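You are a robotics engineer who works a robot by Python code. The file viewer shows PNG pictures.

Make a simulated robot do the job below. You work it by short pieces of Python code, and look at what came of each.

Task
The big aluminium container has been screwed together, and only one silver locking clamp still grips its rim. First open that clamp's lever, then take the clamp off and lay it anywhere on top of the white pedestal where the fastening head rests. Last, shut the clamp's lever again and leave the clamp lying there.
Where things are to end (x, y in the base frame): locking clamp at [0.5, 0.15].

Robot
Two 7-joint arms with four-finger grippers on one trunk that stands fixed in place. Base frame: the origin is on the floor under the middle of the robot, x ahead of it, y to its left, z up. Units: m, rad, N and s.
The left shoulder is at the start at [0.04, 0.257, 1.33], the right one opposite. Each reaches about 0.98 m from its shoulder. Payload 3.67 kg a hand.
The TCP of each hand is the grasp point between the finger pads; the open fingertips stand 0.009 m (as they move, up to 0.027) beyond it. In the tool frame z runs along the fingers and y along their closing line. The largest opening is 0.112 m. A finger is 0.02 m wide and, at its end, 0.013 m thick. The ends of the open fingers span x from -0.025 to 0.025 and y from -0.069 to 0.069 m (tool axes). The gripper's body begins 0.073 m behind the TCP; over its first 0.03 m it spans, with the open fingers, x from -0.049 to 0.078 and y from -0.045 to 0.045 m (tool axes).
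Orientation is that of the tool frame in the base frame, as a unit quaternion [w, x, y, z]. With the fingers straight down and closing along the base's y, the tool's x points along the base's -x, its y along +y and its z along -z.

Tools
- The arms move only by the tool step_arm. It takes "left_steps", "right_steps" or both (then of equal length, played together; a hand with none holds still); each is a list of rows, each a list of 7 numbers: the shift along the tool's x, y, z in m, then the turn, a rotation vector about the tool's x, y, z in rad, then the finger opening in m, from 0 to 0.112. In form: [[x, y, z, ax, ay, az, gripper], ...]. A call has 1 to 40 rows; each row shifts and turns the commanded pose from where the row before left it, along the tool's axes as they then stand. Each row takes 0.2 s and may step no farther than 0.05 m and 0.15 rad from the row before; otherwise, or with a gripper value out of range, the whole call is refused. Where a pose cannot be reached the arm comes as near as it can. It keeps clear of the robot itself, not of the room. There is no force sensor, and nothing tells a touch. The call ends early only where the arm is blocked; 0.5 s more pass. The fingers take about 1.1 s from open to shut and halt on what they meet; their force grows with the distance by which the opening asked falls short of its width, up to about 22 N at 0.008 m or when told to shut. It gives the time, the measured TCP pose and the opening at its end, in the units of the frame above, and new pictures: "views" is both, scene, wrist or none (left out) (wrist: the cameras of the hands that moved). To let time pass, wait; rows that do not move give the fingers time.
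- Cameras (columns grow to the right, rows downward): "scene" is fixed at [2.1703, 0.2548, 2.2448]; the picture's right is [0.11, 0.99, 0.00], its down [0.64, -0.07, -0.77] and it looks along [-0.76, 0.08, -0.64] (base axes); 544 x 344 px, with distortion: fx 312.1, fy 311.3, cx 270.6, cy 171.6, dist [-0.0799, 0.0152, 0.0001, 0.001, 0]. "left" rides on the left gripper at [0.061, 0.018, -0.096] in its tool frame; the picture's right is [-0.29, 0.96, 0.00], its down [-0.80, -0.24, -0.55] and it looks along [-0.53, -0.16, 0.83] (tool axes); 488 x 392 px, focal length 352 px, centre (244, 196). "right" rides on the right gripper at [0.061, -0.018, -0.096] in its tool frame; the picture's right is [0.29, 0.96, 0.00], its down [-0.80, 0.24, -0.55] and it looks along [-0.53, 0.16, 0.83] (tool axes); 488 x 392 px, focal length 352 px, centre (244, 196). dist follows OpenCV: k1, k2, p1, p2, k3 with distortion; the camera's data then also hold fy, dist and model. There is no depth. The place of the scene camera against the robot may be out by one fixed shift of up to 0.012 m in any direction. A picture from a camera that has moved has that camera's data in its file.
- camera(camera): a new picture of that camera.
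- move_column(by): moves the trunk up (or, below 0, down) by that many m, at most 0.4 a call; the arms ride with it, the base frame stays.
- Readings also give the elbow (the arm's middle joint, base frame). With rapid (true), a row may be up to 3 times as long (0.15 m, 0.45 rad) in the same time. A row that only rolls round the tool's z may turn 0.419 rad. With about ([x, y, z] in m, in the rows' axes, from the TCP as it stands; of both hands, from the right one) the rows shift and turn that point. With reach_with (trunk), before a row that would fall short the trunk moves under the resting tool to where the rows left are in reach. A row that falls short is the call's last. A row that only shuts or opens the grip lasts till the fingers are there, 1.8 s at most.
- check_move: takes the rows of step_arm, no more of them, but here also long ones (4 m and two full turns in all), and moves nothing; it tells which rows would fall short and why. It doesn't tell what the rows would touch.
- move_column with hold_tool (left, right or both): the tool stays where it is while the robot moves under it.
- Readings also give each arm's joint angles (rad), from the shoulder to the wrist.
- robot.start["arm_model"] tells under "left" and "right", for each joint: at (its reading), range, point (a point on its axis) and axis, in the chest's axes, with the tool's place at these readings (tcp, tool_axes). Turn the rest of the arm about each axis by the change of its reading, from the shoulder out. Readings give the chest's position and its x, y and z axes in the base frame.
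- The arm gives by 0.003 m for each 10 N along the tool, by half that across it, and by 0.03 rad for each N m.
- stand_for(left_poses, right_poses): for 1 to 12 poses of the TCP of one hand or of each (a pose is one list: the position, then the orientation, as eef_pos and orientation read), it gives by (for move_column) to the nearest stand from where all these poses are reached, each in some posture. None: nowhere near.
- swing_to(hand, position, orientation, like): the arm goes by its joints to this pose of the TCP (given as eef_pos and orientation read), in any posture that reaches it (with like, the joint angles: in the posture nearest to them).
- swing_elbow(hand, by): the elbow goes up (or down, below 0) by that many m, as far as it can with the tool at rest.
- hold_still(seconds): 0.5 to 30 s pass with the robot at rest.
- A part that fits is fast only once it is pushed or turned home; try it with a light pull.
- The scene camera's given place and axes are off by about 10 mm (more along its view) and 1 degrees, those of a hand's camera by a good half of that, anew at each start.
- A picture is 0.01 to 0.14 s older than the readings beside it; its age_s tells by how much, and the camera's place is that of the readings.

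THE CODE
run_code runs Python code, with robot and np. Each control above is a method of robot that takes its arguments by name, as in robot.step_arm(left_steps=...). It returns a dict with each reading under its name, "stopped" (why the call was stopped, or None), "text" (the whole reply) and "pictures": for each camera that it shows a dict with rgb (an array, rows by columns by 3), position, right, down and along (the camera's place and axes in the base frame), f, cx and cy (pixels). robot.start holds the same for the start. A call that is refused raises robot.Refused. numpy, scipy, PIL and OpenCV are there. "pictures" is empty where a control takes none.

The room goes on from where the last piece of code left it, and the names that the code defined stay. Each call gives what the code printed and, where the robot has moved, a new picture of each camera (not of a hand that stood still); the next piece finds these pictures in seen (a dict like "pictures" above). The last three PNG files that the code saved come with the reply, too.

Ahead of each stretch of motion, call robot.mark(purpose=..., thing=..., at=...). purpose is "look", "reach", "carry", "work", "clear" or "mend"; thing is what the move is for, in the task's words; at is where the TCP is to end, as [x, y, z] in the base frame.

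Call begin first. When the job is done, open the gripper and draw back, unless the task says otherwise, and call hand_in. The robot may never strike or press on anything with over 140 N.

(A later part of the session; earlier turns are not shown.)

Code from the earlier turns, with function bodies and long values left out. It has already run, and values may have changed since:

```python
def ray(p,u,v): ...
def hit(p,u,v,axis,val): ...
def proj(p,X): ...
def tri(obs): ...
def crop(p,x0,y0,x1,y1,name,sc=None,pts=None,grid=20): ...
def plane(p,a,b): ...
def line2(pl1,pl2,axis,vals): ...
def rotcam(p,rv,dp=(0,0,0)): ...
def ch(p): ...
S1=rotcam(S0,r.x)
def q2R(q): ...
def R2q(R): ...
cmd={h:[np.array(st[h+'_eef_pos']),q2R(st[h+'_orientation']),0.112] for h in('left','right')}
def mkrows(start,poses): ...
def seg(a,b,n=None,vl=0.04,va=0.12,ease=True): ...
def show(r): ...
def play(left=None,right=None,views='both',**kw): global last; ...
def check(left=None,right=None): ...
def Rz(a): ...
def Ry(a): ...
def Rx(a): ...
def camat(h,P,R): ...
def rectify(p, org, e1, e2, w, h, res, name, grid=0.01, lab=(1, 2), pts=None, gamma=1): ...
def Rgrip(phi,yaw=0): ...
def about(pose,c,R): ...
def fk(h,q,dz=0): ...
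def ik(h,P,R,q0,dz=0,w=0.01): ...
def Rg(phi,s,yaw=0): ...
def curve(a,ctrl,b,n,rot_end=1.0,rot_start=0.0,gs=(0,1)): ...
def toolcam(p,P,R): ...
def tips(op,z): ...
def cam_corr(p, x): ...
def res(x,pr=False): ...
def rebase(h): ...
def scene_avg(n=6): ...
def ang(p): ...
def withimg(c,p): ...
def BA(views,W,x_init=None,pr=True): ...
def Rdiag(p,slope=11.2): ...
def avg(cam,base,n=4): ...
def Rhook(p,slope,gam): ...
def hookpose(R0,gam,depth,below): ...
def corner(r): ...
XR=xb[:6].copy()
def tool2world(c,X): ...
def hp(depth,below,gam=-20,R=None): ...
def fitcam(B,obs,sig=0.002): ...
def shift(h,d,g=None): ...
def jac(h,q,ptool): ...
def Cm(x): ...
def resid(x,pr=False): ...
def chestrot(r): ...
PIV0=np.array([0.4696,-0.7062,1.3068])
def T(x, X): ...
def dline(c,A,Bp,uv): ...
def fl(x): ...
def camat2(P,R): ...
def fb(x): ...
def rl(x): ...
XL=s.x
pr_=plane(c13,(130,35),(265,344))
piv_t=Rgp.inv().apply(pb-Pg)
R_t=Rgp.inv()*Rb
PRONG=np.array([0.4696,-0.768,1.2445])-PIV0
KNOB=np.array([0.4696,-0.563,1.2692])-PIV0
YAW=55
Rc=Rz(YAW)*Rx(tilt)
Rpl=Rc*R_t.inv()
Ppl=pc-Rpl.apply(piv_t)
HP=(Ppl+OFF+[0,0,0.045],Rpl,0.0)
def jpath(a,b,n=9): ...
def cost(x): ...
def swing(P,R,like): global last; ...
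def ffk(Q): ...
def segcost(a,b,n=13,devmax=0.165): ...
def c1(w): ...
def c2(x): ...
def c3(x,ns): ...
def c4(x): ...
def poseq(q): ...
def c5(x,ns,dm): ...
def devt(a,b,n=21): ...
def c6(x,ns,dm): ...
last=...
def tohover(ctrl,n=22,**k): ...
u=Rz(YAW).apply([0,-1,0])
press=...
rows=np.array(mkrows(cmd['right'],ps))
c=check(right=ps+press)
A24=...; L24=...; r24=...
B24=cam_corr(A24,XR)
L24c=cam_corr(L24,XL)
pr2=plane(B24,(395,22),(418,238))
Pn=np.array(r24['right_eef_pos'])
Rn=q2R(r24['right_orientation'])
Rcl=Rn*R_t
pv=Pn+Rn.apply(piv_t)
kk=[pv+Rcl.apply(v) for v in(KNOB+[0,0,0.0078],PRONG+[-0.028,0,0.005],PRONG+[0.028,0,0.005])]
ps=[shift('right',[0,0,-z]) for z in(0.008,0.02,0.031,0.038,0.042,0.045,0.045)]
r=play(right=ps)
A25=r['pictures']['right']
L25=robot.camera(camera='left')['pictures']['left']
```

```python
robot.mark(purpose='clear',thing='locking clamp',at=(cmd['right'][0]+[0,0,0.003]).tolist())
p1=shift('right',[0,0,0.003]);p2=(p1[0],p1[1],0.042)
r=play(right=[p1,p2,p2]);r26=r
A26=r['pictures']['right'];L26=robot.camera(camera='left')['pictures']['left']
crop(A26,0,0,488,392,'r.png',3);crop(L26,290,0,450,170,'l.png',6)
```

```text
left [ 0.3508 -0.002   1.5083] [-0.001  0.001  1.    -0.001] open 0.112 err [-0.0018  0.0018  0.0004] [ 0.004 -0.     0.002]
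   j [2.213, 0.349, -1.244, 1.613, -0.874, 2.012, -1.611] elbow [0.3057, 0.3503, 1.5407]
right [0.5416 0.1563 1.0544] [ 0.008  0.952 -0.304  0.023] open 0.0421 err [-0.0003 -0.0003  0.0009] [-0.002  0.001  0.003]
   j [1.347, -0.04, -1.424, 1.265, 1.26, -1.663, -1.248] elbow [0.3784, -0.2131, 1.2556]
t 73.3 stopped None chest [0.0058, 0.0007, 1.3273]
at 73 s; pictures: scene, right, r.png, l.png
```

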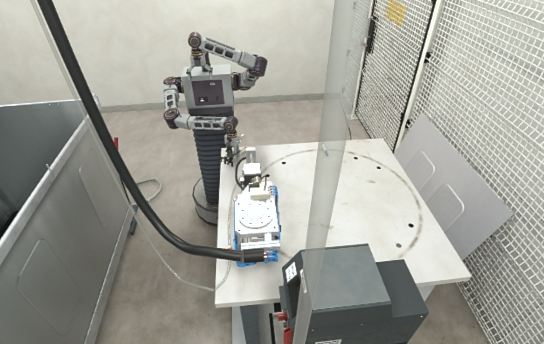

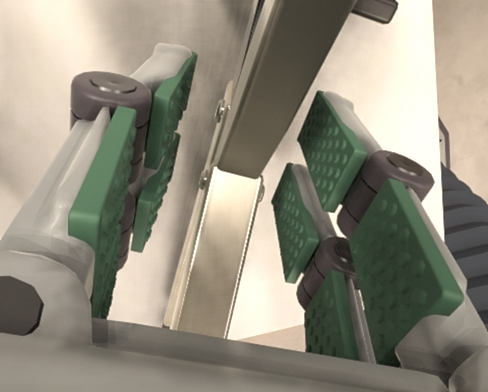

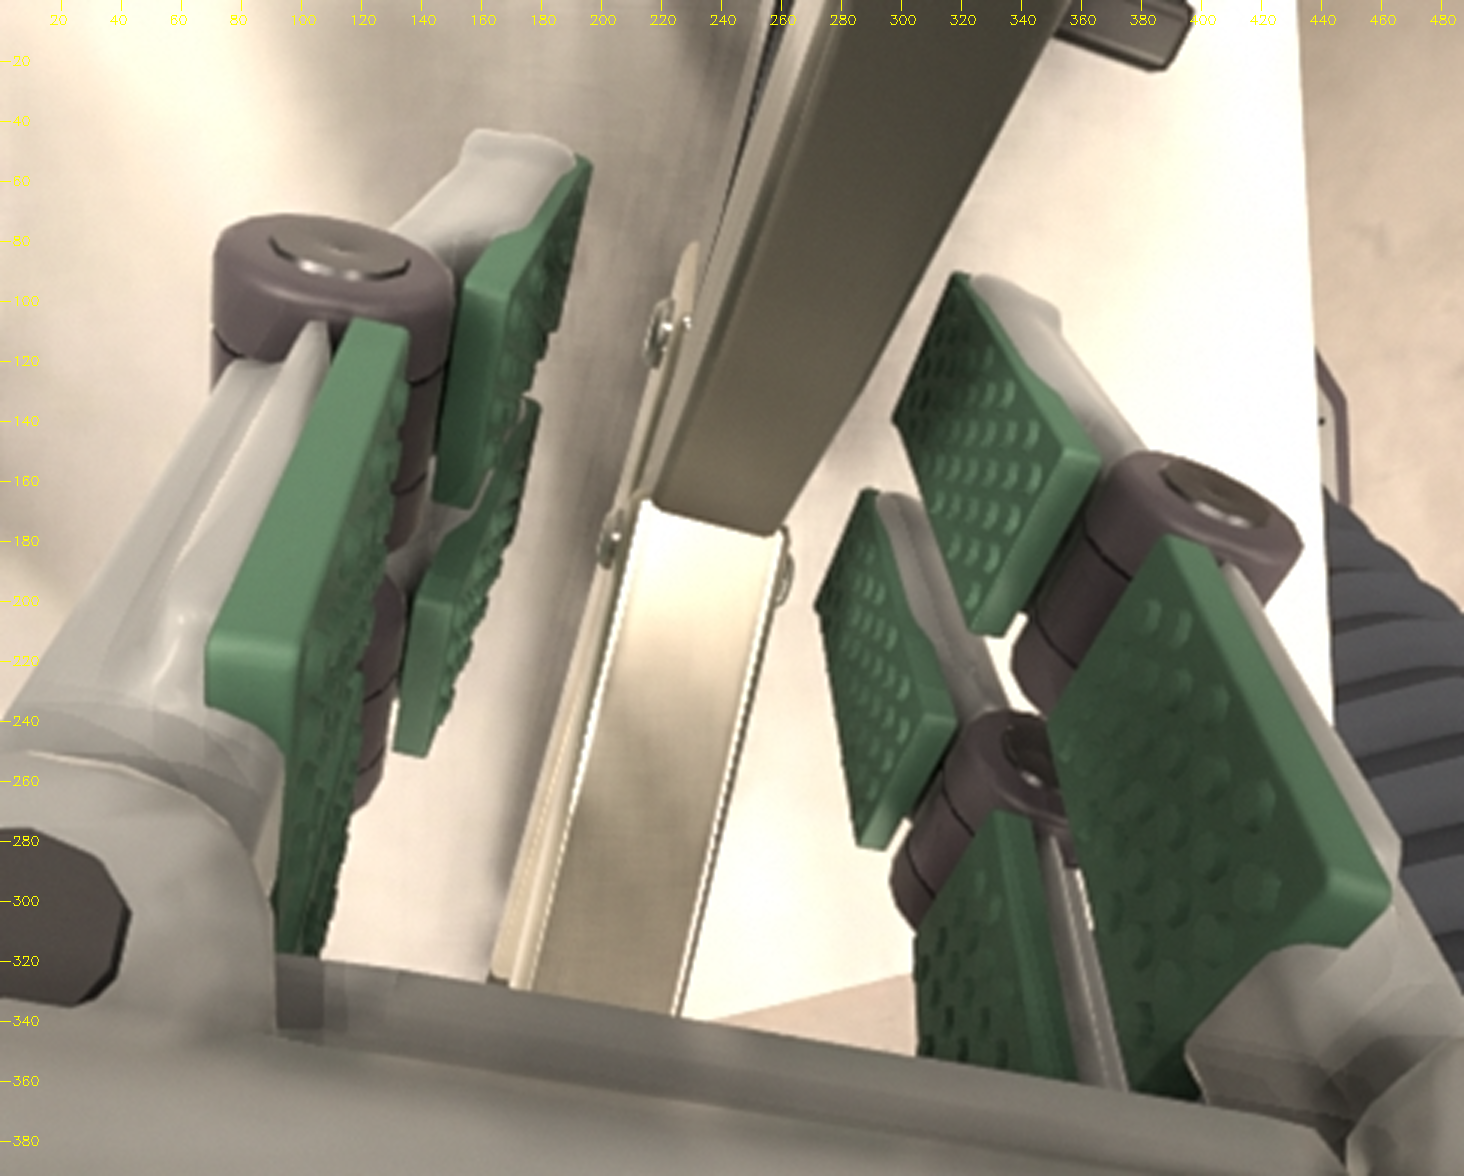

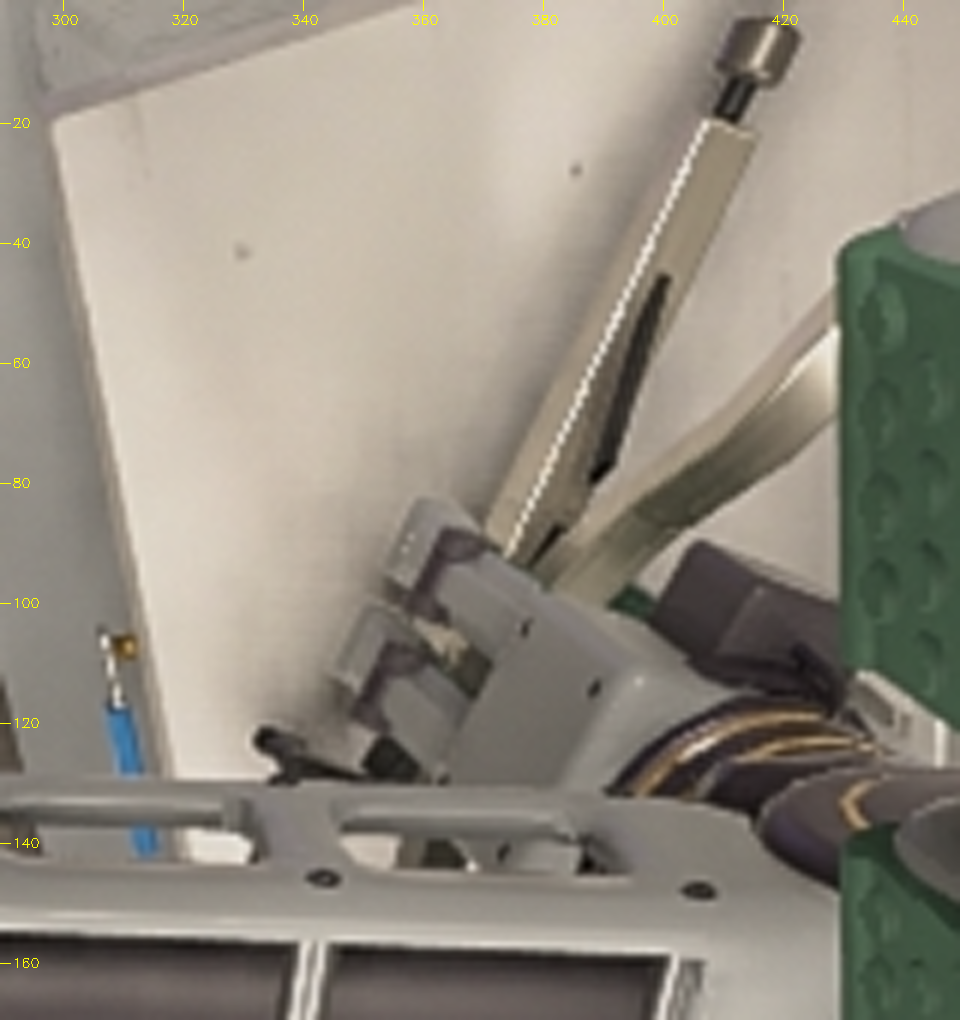

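```python
L26c=cam_corr(L26,XL);B26=cam_corr(A26,XR)
PV=np.array([0.5421,0.1561,1.0540])+Rpl.apply(piv_t);print(PV)
def cw(X,th=0): return PV+Rc.apply(Rx(th).apply(np.array(X)-PIV0))
print('knob',proj(L26c,cw([0.4696,-0.5625,1.277])),'prong',proj(L26c,cw([0.4416,-0.768,1.2495])),'handle end',proj(L26c,cw([0.4696,-0.58,1.282])))
for th in(42,45,48): print(th,'seam in left',proj(L26c,cw([0.4696,-0.6503,1.3063],th)))
print('rivets in right',proj(B26,[cw([0.479,-0.7062,1.3068]),cw([0.479,-0.7226,1.289]),cw([0.460,-0.7062,1.3068])]))
CT=np.array([-0.023,0,0.0275]);Rp=Rg(21,1,YAW);LP=[0.4696,-0.580,1.3035]
def presspose(th,dz=0,g=0.0): return (cw(LP,th)+[0,0,dz]-Rp.apply(CT)+np.array([0.0,0.0,0.0]),Rp,g)
pre=presspose(45,0.014)
c0=cmd['right']
ps=curve(c0,[c0[0]+[0,0,0.10],pre[0]+[0,0,0.035]+0.04*u],pre,11,rot_start=0.25,gs=(0.42,0.8))
ps+=[ps[-1]]
for p in ps:
    cnr=p[0]+p[1].apply([-0.025,0,0.027]);l=Rx(-45).apply(Rc.inv().apply(cnr-PV))+PIV0;b=p[0]+p[1].apply([-0.049,0,-0.073]);lb=Rx(-45).apply(Rc.inv().apply(b-PV))+PIV0
    print(p[0],round(p[2],3),'corner in lever frame',l[1:],'body',lb[1:])
arc=[presspose(t) for t in(45,38,30,22,15,9,4,0)]
print(arc[-1][0])
c=check(right=ps+arc+[presspose(0,-0.025)])
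```

```text
[0.5357 0.1607 1.0534]
knob [[412.8959   6.9006]] prong [[333.225  125.4332]] handle end [[408.4449  19.4153]]
42 seam in left [[398.1966  81.8737]]
45 seam in left [[398.1461  83.4897]]
48 seam in left [[398.0256  85.1745]]
rivets in right [[210.4911 182.4863]
 [225.7296 113.5283]
 [266.0966 195.5705]]
[0.5418 0.1567 1.0626] 0.042 corner in lever frame [-0.705   1.2818] body [-0.6214  1.3417]
[0.5409 0.1574 1.0788] 0.042 corner in lever frame [-0.6942  1.2938] body [-0.6106  1.3537]
[0.5385 0.1591 1.0988] 0.042 corner in lever frame [-0.6795  1.3077] body [-0.5959  1.3677]
[0.5344 0.1618 1.1185] 0.042 corner in lever frame [-0.6649  1.3201] body [-0.5791  1.3768]
[0.5286 0.1659 1.1374] 0.039 corner in lever frame [-0.6493  1.3307] body [-0.561   1.3835]
[0.5207 0.1713 1.1553] 0.027 corner in lever frame [-0.6324  1.3389] body [-0.5418  1.3876]
[0.5103 0.1786 1.171 ] 0.016 corner in lever frame [-0.6143  1.3437] body [-0.5217  1.3883]
[0.4969 0.1879 1.1828] 0.004 corner in lever frame [-0.5958  1.3432] body [-0.5012  1.3836]
[0.4808 0.1991 1.1868] 0.0 corner in lever frame [-0.5795  1.3345] body [-0.4832  1.3707]
[0.4682 0.2079 1.182 ] 0.0 corner in lever frame [-0.5717  1.3216] body [-0.4742  1.3543]
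[0.4622 0.2121 1.1767] 0.0 corner in lever frame [-0.5699  1.3131] body [-0.4718  1.3438]
[0.4622 0.2121 1.1767] 0.0 corner in lever frame [-0.5699  1.3131] body [-0.4718  1.3438]
[0.4429 0.2256 1.069 ]
every row is in reach
at 73 s; pictures: scene
```

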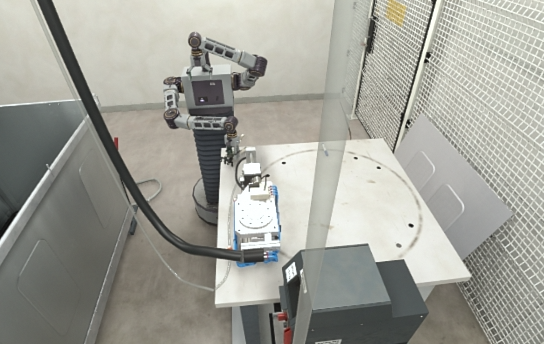

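```python
pre=presspose(46,0.012)
ps=curve(c0,[c0[0]+[0,0,0.09],pre[0]+[0,0,0.03]+0.04*u],pre,10,rot_start=0.25,gs=(0.42,0.8))
robot.mark(purpose='reach',thing="locking clamp's lever",at=pre[0].tolist())
r=play(right=ps,views='wrist');A27=r['pictures']['right']
arc=[presspose(t) for t in(47,42,35,28,21,15,10,10)]
robot.mark(purpose='work',thing="locking clamp's lever",at=presspose(0)[0].tolist())
r=play(right=arc);r28=r;print(chestrot(r)*1e3)
A28=r['pictures']['right'];L28=robot.camera(camera='left')['pictures']['left']
B28=cam_corr(A28,XR)
seam=lambda th:[cw([0.4696+dx,-0.6503,1.3063],th) for dx in(-0.0085,0.0085)]
crop(B28,0,0,488,392,'r.png',3,pts=proj(B28,seam(10)));crop(L28,290,0,450,170,'l.png',6)
```

```text
left [ 0.3512 -0.0017  1.5082] [-0.001  0.001  1.    -0.001] open 0.112 err [-0.0014  0.0021  0.0003] [ 0.004 -0.     0.002]
   j [2.215, 0.349, -1.248, 1.613, -0.874, 2.011, -1.613] elbow [0.3045, 0.3474, 1.5453]
right [0.4643 0.2104 1.1754] [ 0.057  0.938 -0.296  0.174] open 0.0001 err [ 0.001  -0.0009 -0.001 ] [-0.004  0.002 -0.   ]
   j [1.698, -0.23, -1.546, 1.367, 1.389, -1.81, -0.97] elbow [0.3742, -0.1437, 1.3736]
t 75.7 stopped None chest [0.0047, 0.0032, 1.3295]
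left [ 0.351  -0.0016  1.5082] [-0.001  0.001  1.    -0.001] open 0.112 err [-0.0016  0.0022  0.0003] [ 0.004 -0.     0.002]
   j [2.217, 0.349, -1.25, 1.609, -0.873, 2.011, -1.614] elbow [0.304, 0.3478, 1.5434]
right [0.4431 0.2266 1.0922] [ 0.056  0.938 -0.296  0.173] open 0.0001 err [0.0013 0.0002 0.0013] [-0.003 -0.001 -0.   ]
   j [1.599, -0.281, -1.658, 1.363, 1.33, -1.717, -0.897] elbow [0.3714, -0.1262, 1.3362]
t 77.5 stopped None chest [0.0044, 0.0005, 1.3279]
[-1.4  4.1 -0. ]
at 78 s; pictures: scene, right, r.png, l.png
```

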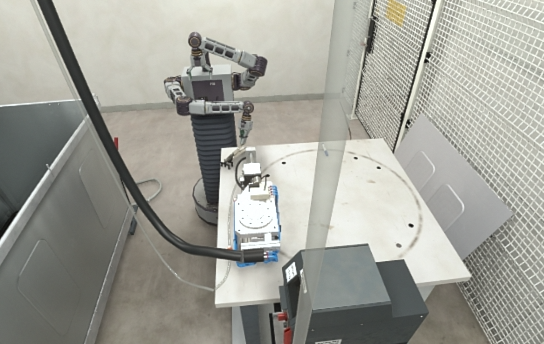

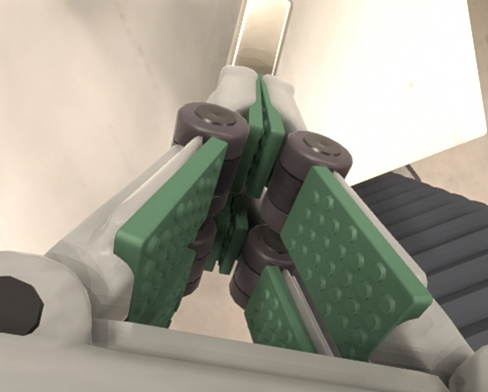

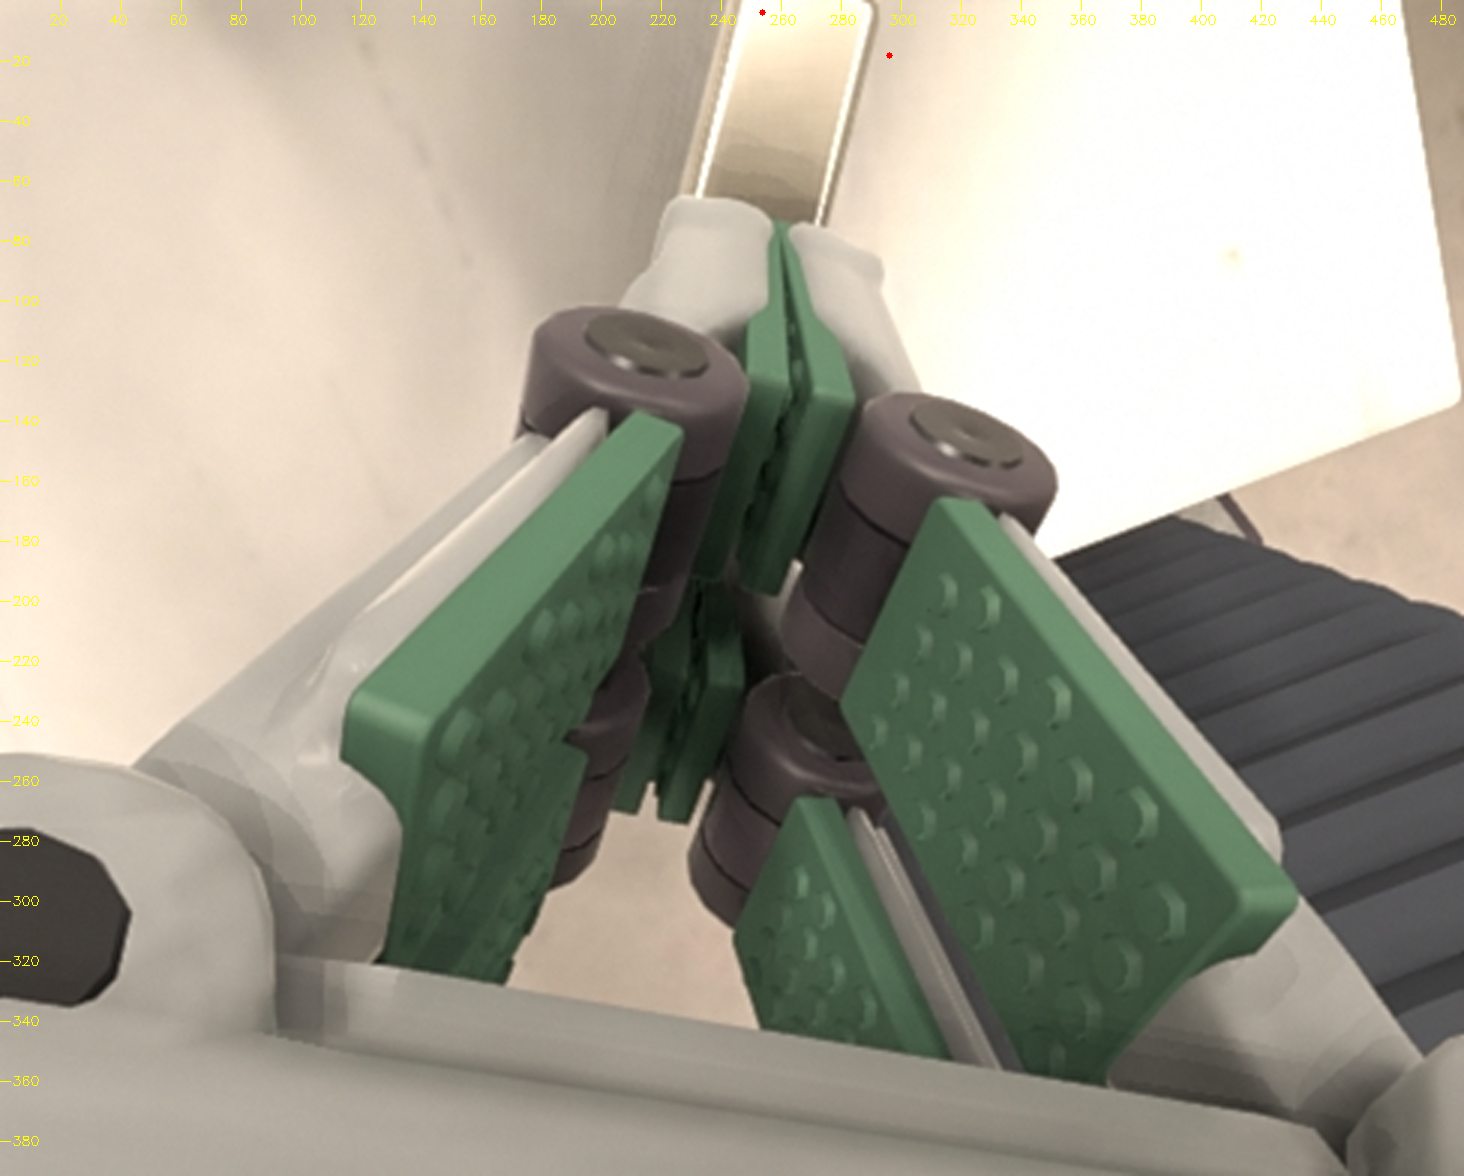

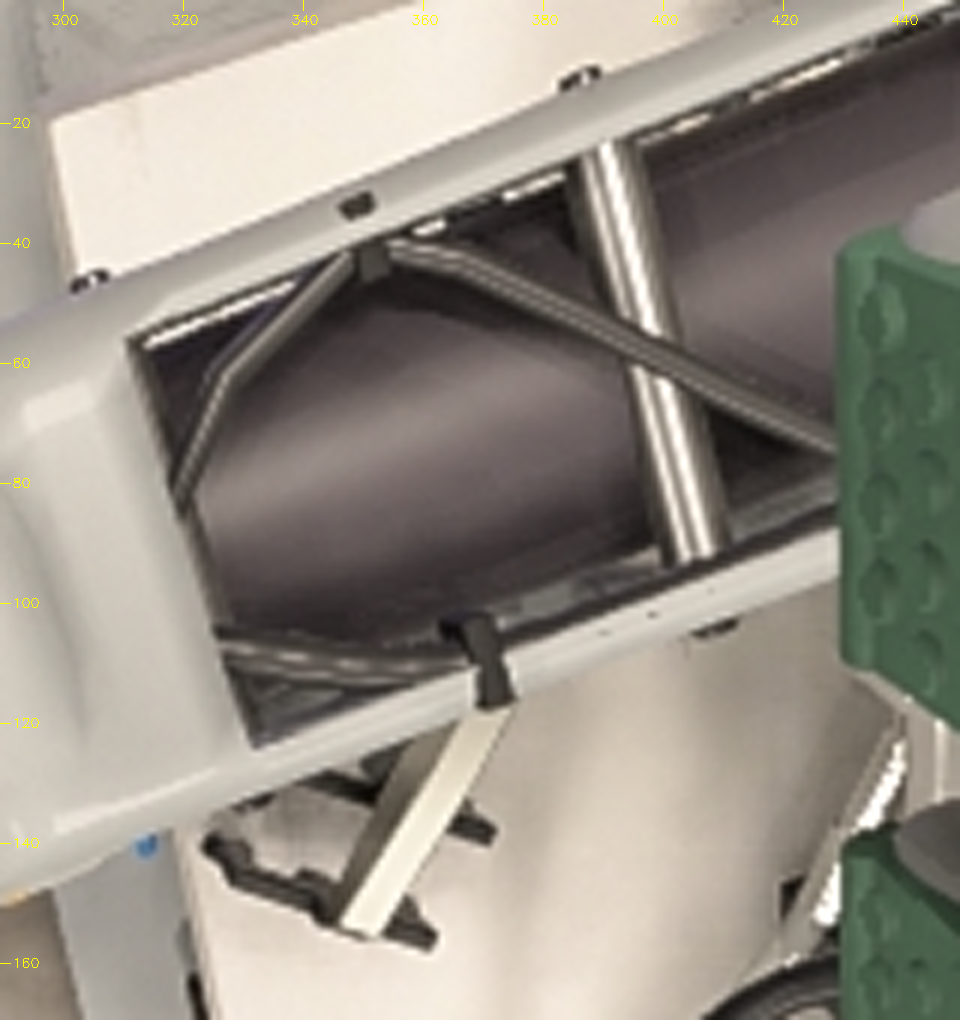

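```python
arc=[presspose(7),presspose(4),presspose(1.5),presspose(0,-0.002),presspose(0,-0.005),presspose(0,-0.005)]
r=play(right=arc);r29=r;print(chestrot(r)*1e3)
A29=r['pictures']['right'];L29=robot.camera(camera='left')['pictures']['left']
B29=cam_corr(A29,XR)
print('contact point',np.array(r['right_eef_pos'])+q2R(r['right_orientation']).apply(CT),'model shut',cw(LP,0))
crop(B29,0,0,488,392,'r.png',3,pts=proj(B29,seam(0)));crop(L29,290,0,450,170,'l.png',6)
```

```text
left [ 0.352  -0.0019  1.5078] [-0.001  0.001  1.    -0.001] open 0.112 err [-0.0006  0.0019 -0.0001] [ 0.004 -0.     0.002]
   j [2.217, 0.349, -1.248, 1.611, -0.873, 2.011, -1.614] elbow [0.304, 0.3478, 1.5434]
right [0.4422 0.226  1.0711] [ 0.055  0.938 -0.296  0.173] open 0.0001 err [-0.0007  0.0004  0.0071] [-0.001 -0.002  0.   ]
   j [1.567, -0.284, -1.688, 1.356, 1.304, -1.689, -0.89] elbow [0.3687, -0.1244, 1.3248]
t 78.8 stopped None chest [0.005, 0.001, 1.3288]
[-0.7  3.4 -0. ]
contact point [0.4326 0.2327 1.0372] model shut [0.4333 0.2323 1.0351]
at 79 s; pictures: scene, right, r.png, l.png
```

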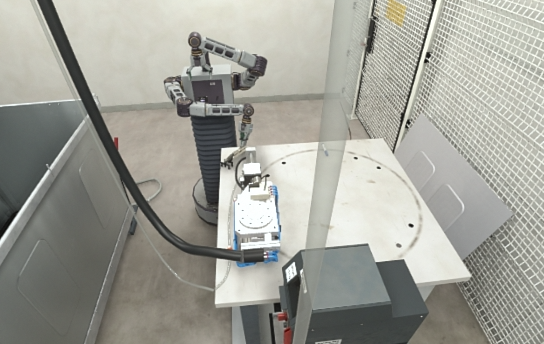

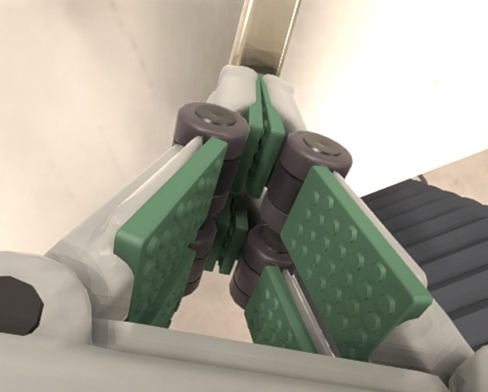

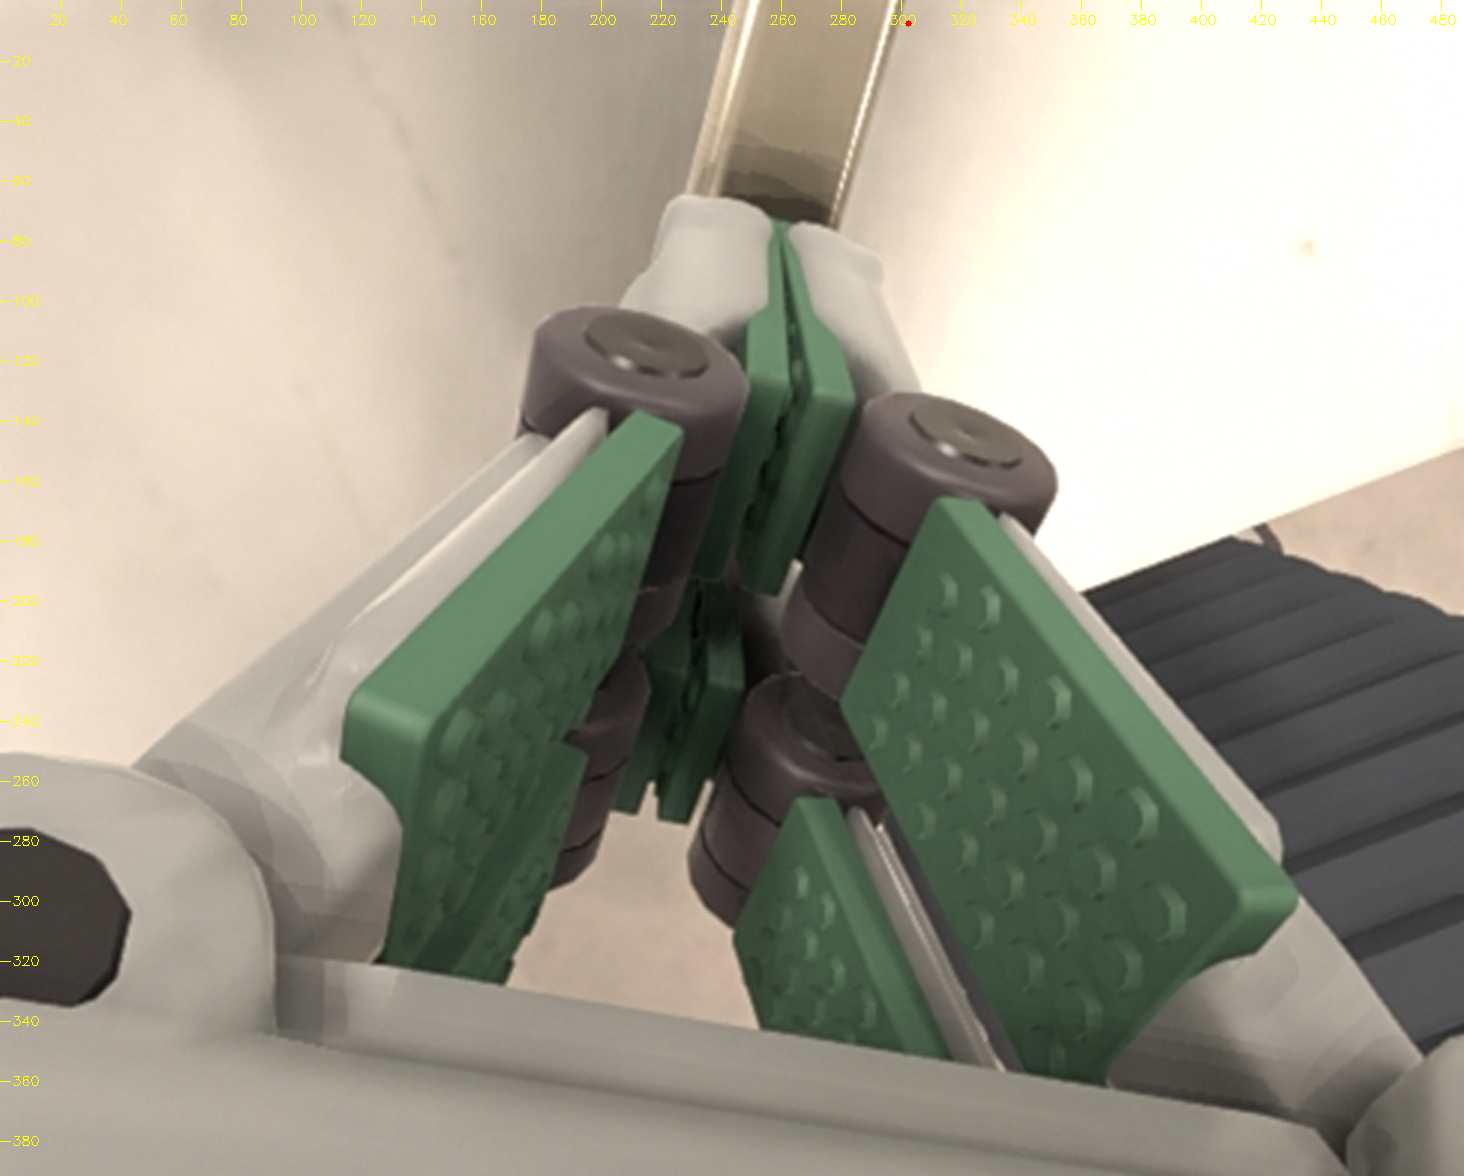

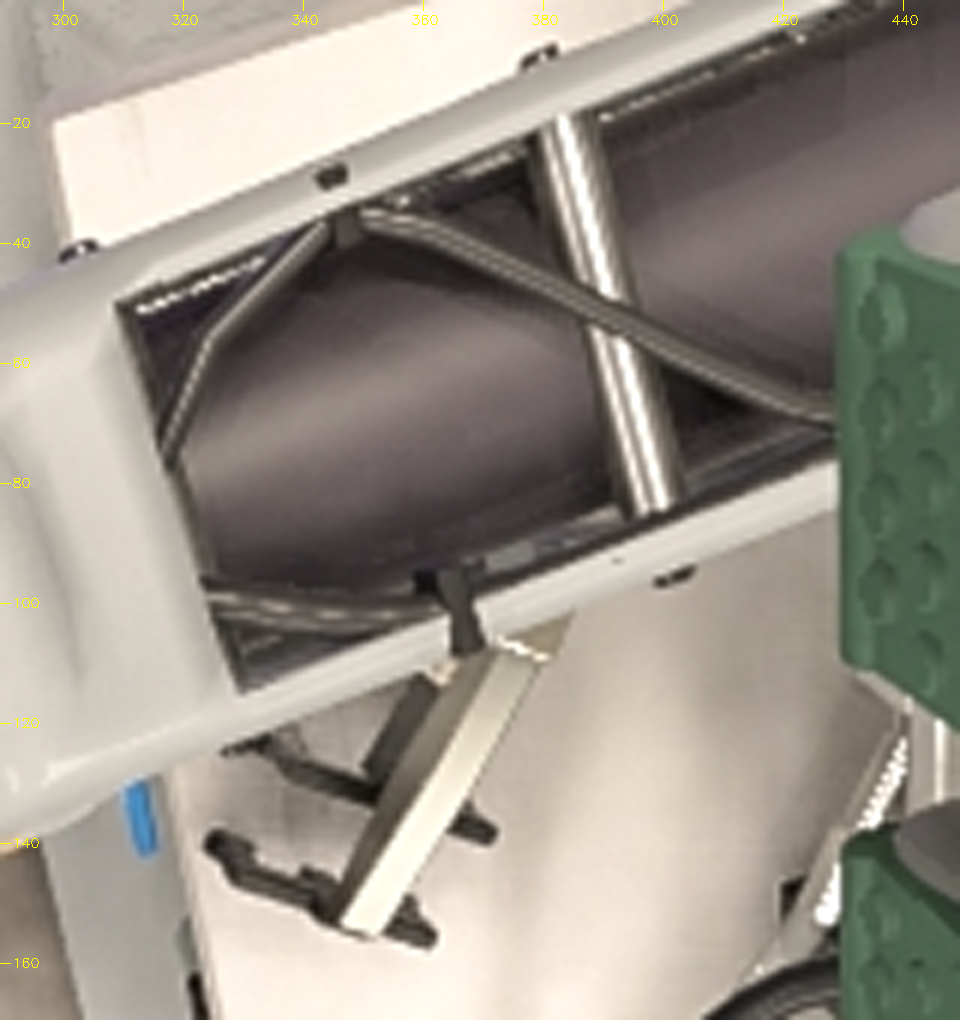

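```python
crop(np.hstack([A28['rgb'][0:100,215:315],A29['rgb'][0:100,215:315]]),0,0,200,100,'r.png',8,grid=10)
for B in(B28,B29):
  for th in(0,10):
    print(th,[proj(B,cw([0.4696+dx,y,z],th))[0].round(1).tolist() for y,z in((-0.6503,1.3063),(-0.625,1.3105)) for dx in(0.0088,-0.0088)])
L29c=cam_corr(L29,XL)
crop(L29,310,95,400,170,'l.png',12,grid=10,pts=proj(L29c,[cw(X) for X in([0.4416,-0.768,1.2495],[0.4976,-0.768,1.2495],[0.4416,-0.797,1.2495],[0.4696,-0.799,1.300],[0.4696,-0.711,1.3135])]))
```

```text
0 [[250.0, 9.3], [290.8, 22.9], [234.0, 73.5], [273.9, 85.4]]
10 [[253.0, 3.5], [296.6, 18.2], [237.3, 69.5], [281.2, 82.8]]
0 [[255.8, -8.5], [303.0, 7.7], [237.0, 66.5], [283.1, 80.4]]
10 [[259.6, -16.7], [310.6, 1.0], [241.0, 61.0], [292.5, 76.7]]
at 79 s; pictures: r.png, l.png
```

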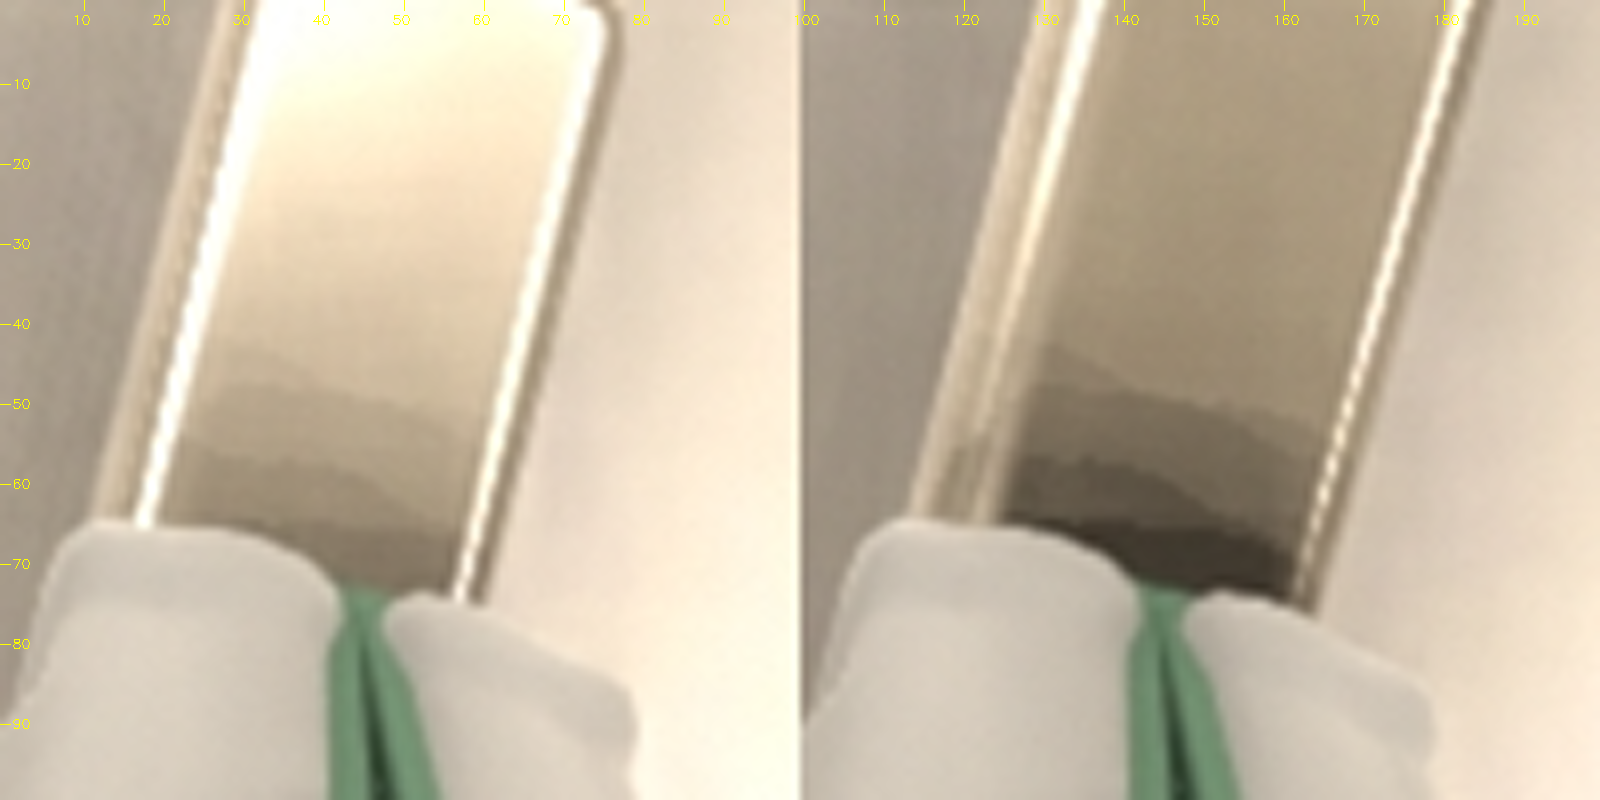

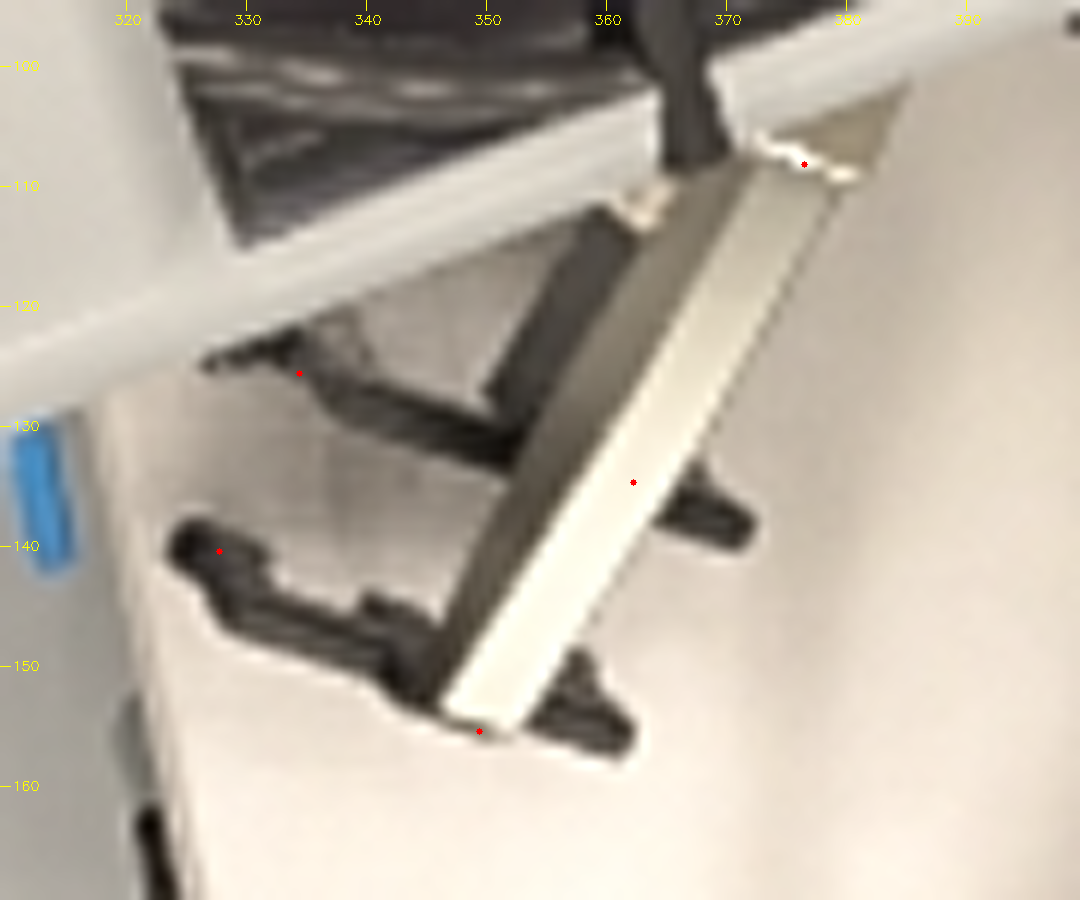

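```python
ps=[shift('right',[0,0,z]) for z in(0.004,0.012,0.024,0.036,0.042,0.042)]
robot.mark(purpose='clear',thing='locking clamp',at=ps[-1][0].tolist())
r=play(right=ps);r30=r;print(chestrot(r)*1e3)
A30=r['pictures']['right'];L30=robot.camera(camera='left')['pictures']['left']
B30=cam_corr(A30,XR)
for th in(0,5,15): print(th,[proj(B30,cw([0.4696+dx,y,z],th))[0].round(1).tolist() for y,z in((-0.6503,1.3063),(-0.625,1.3105)) for dx in(0.0088,-0.0088)])
crop(B30,190,0,330,110,'r.png',8,grid=10,pts=proj(B30,seam(0)));crop(L30,290,0,450,170,'l.png',6)
S30=scene_avg();crop(S30,210,125,270,180,'s.png',16,grid=5,pts=proj(S1,[cw([0.4696,-0.5635,1.294]),cw([0.4696,-0.6155,1.311]),cw([0.4696,-0.5625,1.277]),cw([0.4696,-0.799,1.300])]))
```

```text
left [ 0.3531 -0.0017  1.5075] [-0.001  0.001  1.    -0.001] open 0.112 err [ 0.0005  0.0021 -0.0004] [ 0.004 -0.     0.002]
   j [2.213, 0.353, -1.25, 1.62, -0.874, 2.005, -1.613] elbow [0.3047, 0.3507, 1.5438]
right [0.443  0.2263 1.1061] [ 0.058  0.937 -0.296  0.174] open 0.0001 err [0.0001 0.0007 0.0001] [-0.006  0.002 -0.   ]
   j [1.611, -0.278, -1.642, 1.368, 1.339, -1.733, -0.901] elbow [0.3674, -0.1281, 1.343]
t 80.3 stopped None chest [0.0061, 0.0011, 1.3317]
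[-1.3  4.4 -0. ]
0 [[243.2, 20.1], [280.4, 32.3], [228.8, 78.2], [265.3, 89.0]]
5 [[244.2, 18.4], [282.5, 31.0], [229.8, 77.5], [267.9, 88.7]]
15 [[247.2, 11.4], [288.0, 25.0], [233.4, 71.0], [275.1, 83.5]]
at 80 s; pictures: scene, right, r.png, l.png, s.png
```

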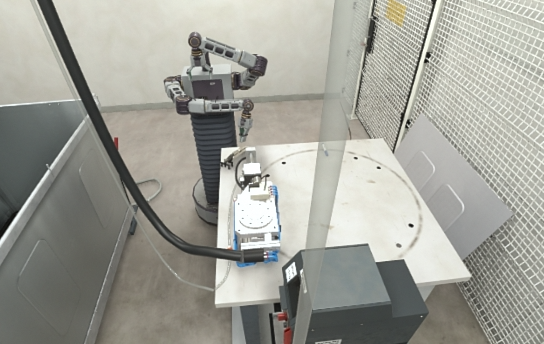

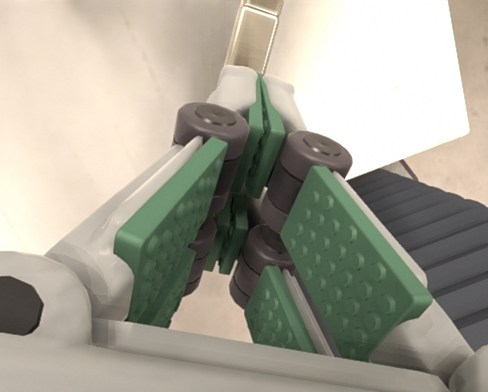

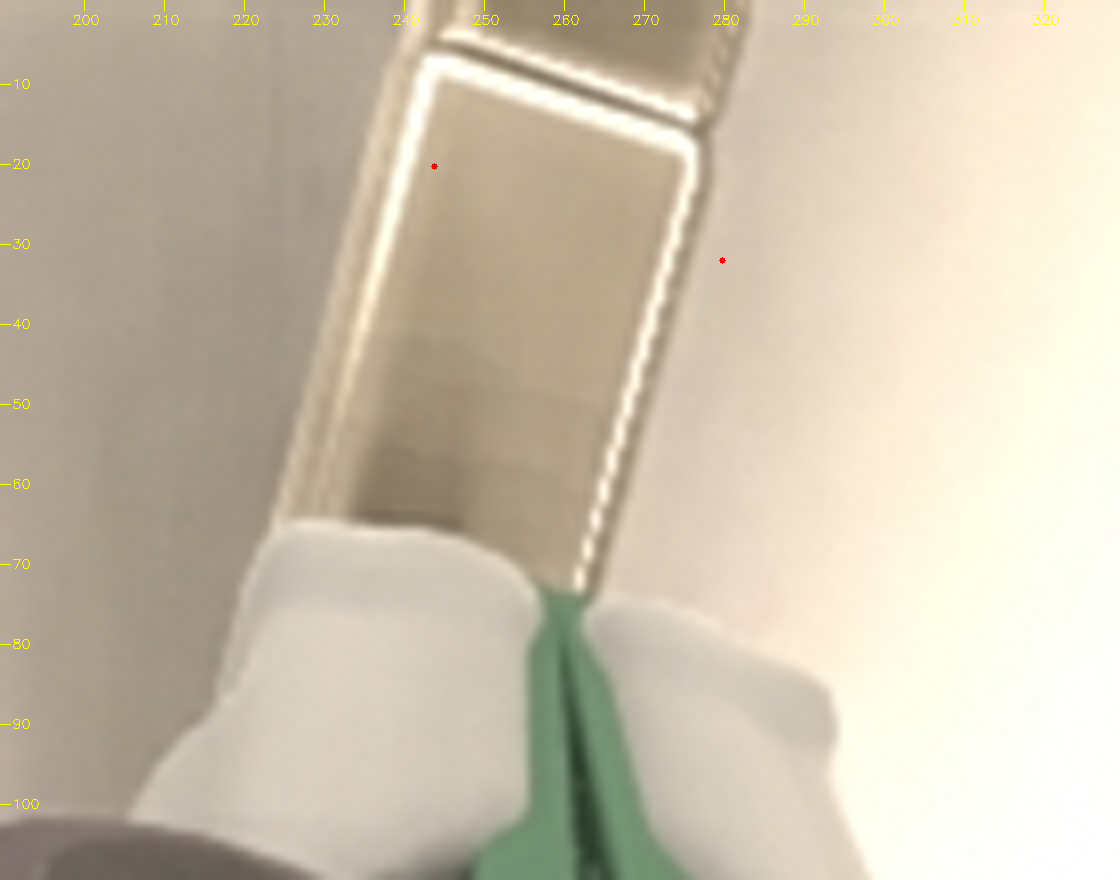

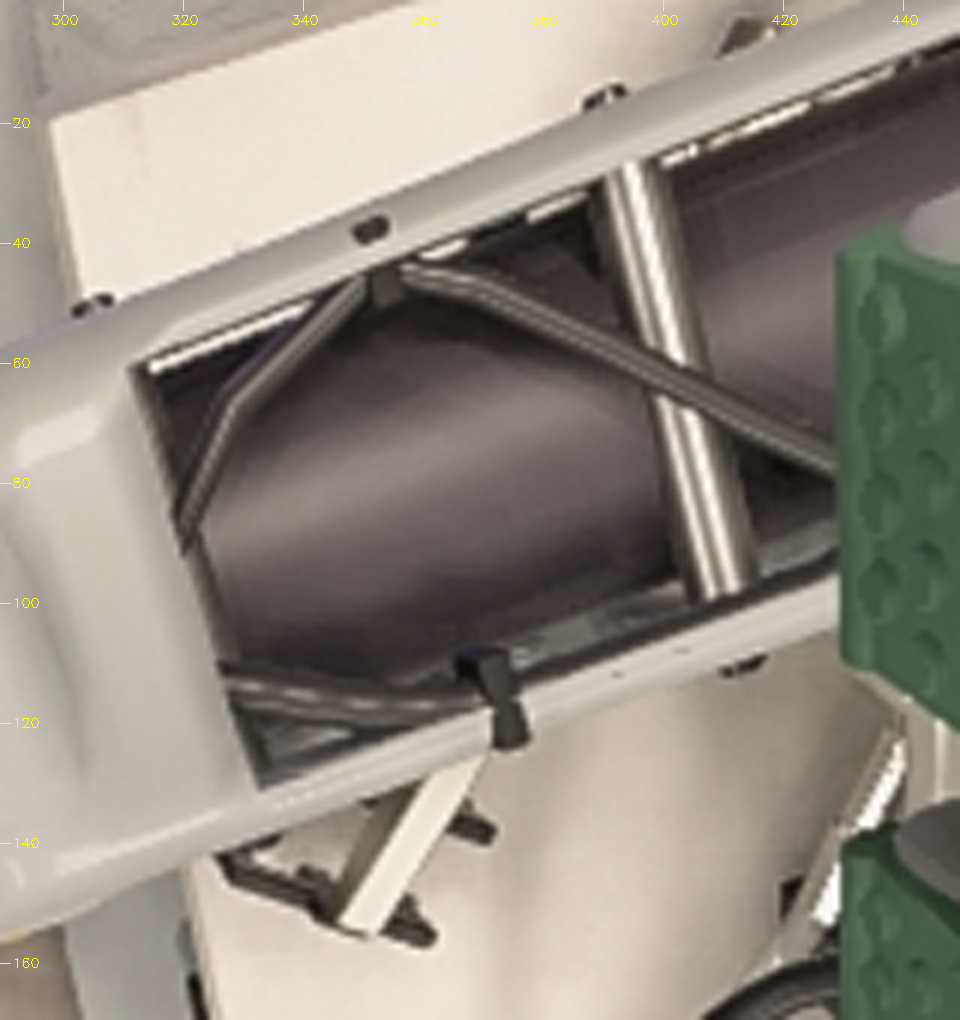

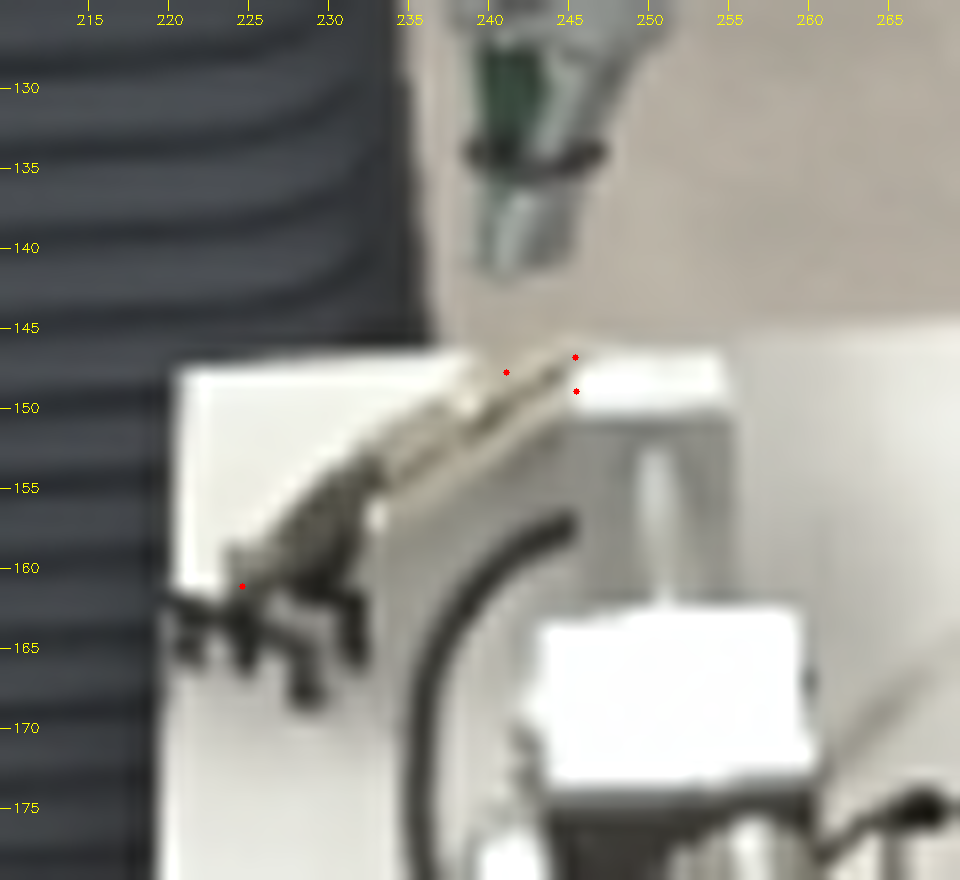

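```python
print(cmd['right'][0], cmd['right'][1].as_quat(), cmd['right'][2])
a=tuple(cmd['right'])
b=(np.array([0.47,-0.08,1.22]),a[1],0.112)
ps=curve(a,[a[0]+np.array([0,0,0.09]),np.array([0.45,0.08,1.22])],b,11,gs=(0.15,0.8))
for p in ps: print(np.round(p[0],3),round(p[2],3))
r=check(right=ps)
print(r if isinstance(r,str) or r is None else r.get('text'))
```

```text
[0.4429 0.2256 1.106 ] [-0.9377  0.2957 -0.1738 -0.0548] 0.0
[0.443 0.224 1.123] 0.0
[0.444 0.211 1.15 ] 0.0
[0.445 0.184 1.175] 0.015
[0.448 0.15  1.191] 0.033
[0.45  0.114 1.202] 0.051
[0.453 0.078 1.209] 0.069
[0.457 0.041 1.214] 0.088
[0.46  0.004 1.217] 0.106
[ 0.464 -0.034  1.219] 0.112
[ 0.468 -0.063  1.22 ] 0.112
[ 0.47 -0.08  1.22] 0.112
every row is in reach
every row is in reach
at 80 s; pictures: scene
```

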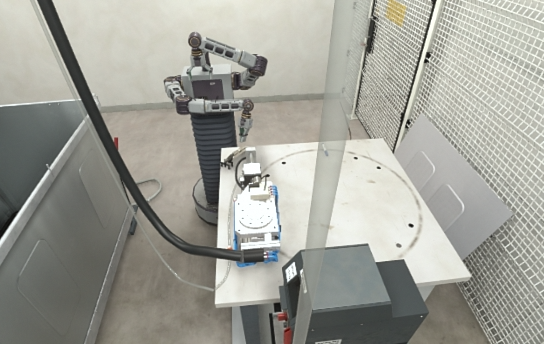

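```python
print(last['text'][:2500])
for c in ('left','right'):
    pic=robot.camera(camera=c)['pictures'][c]
    from PIL import Image
    Image.fromarray(pic['rgb']).resize((976,784),Image.LANCZOS).save(f'/tmp/now_{c}.png')
```

```text
time_s: 80.3
left_eef_pos: [0.3531, -0.0017, 1.5075]
left_orientation: [-0.001, 0.001, 1.0, -0.001]
left_opening: 0.112
left_joint angles: [2.213, 0.353, -1.25, 1.62, -0.874, 2.005, -1.613]
left_elbow: [0.3047, 0.3507, 1.5438]
right_eef_pos: [0.443, 0.2263, 1.1061]
right_orientation: [0.058, 0.937, -0.296, 0.174]
right_opening: 0.0001
right_joint angles: [1.611, -0.278, -1.642, 1.368, 1.339, -1.733, -0.901]
right_elbow: [0.3674, -0.1281, 1.343]
right joints allow a turn about the tool's z of: [4.014, -2.094]
trunk travel left (down, up): [-0.45, 0.064]
chest position: [0.0061, 0.0011, 1.3317]
chest axes: [[1.0, 0.0, -0.0044], [0.0, 1.0, -0.0013], [0.0044, 0.0013, 1.0]]
at 80 s; pictures: now_left.png, now_right.png
```

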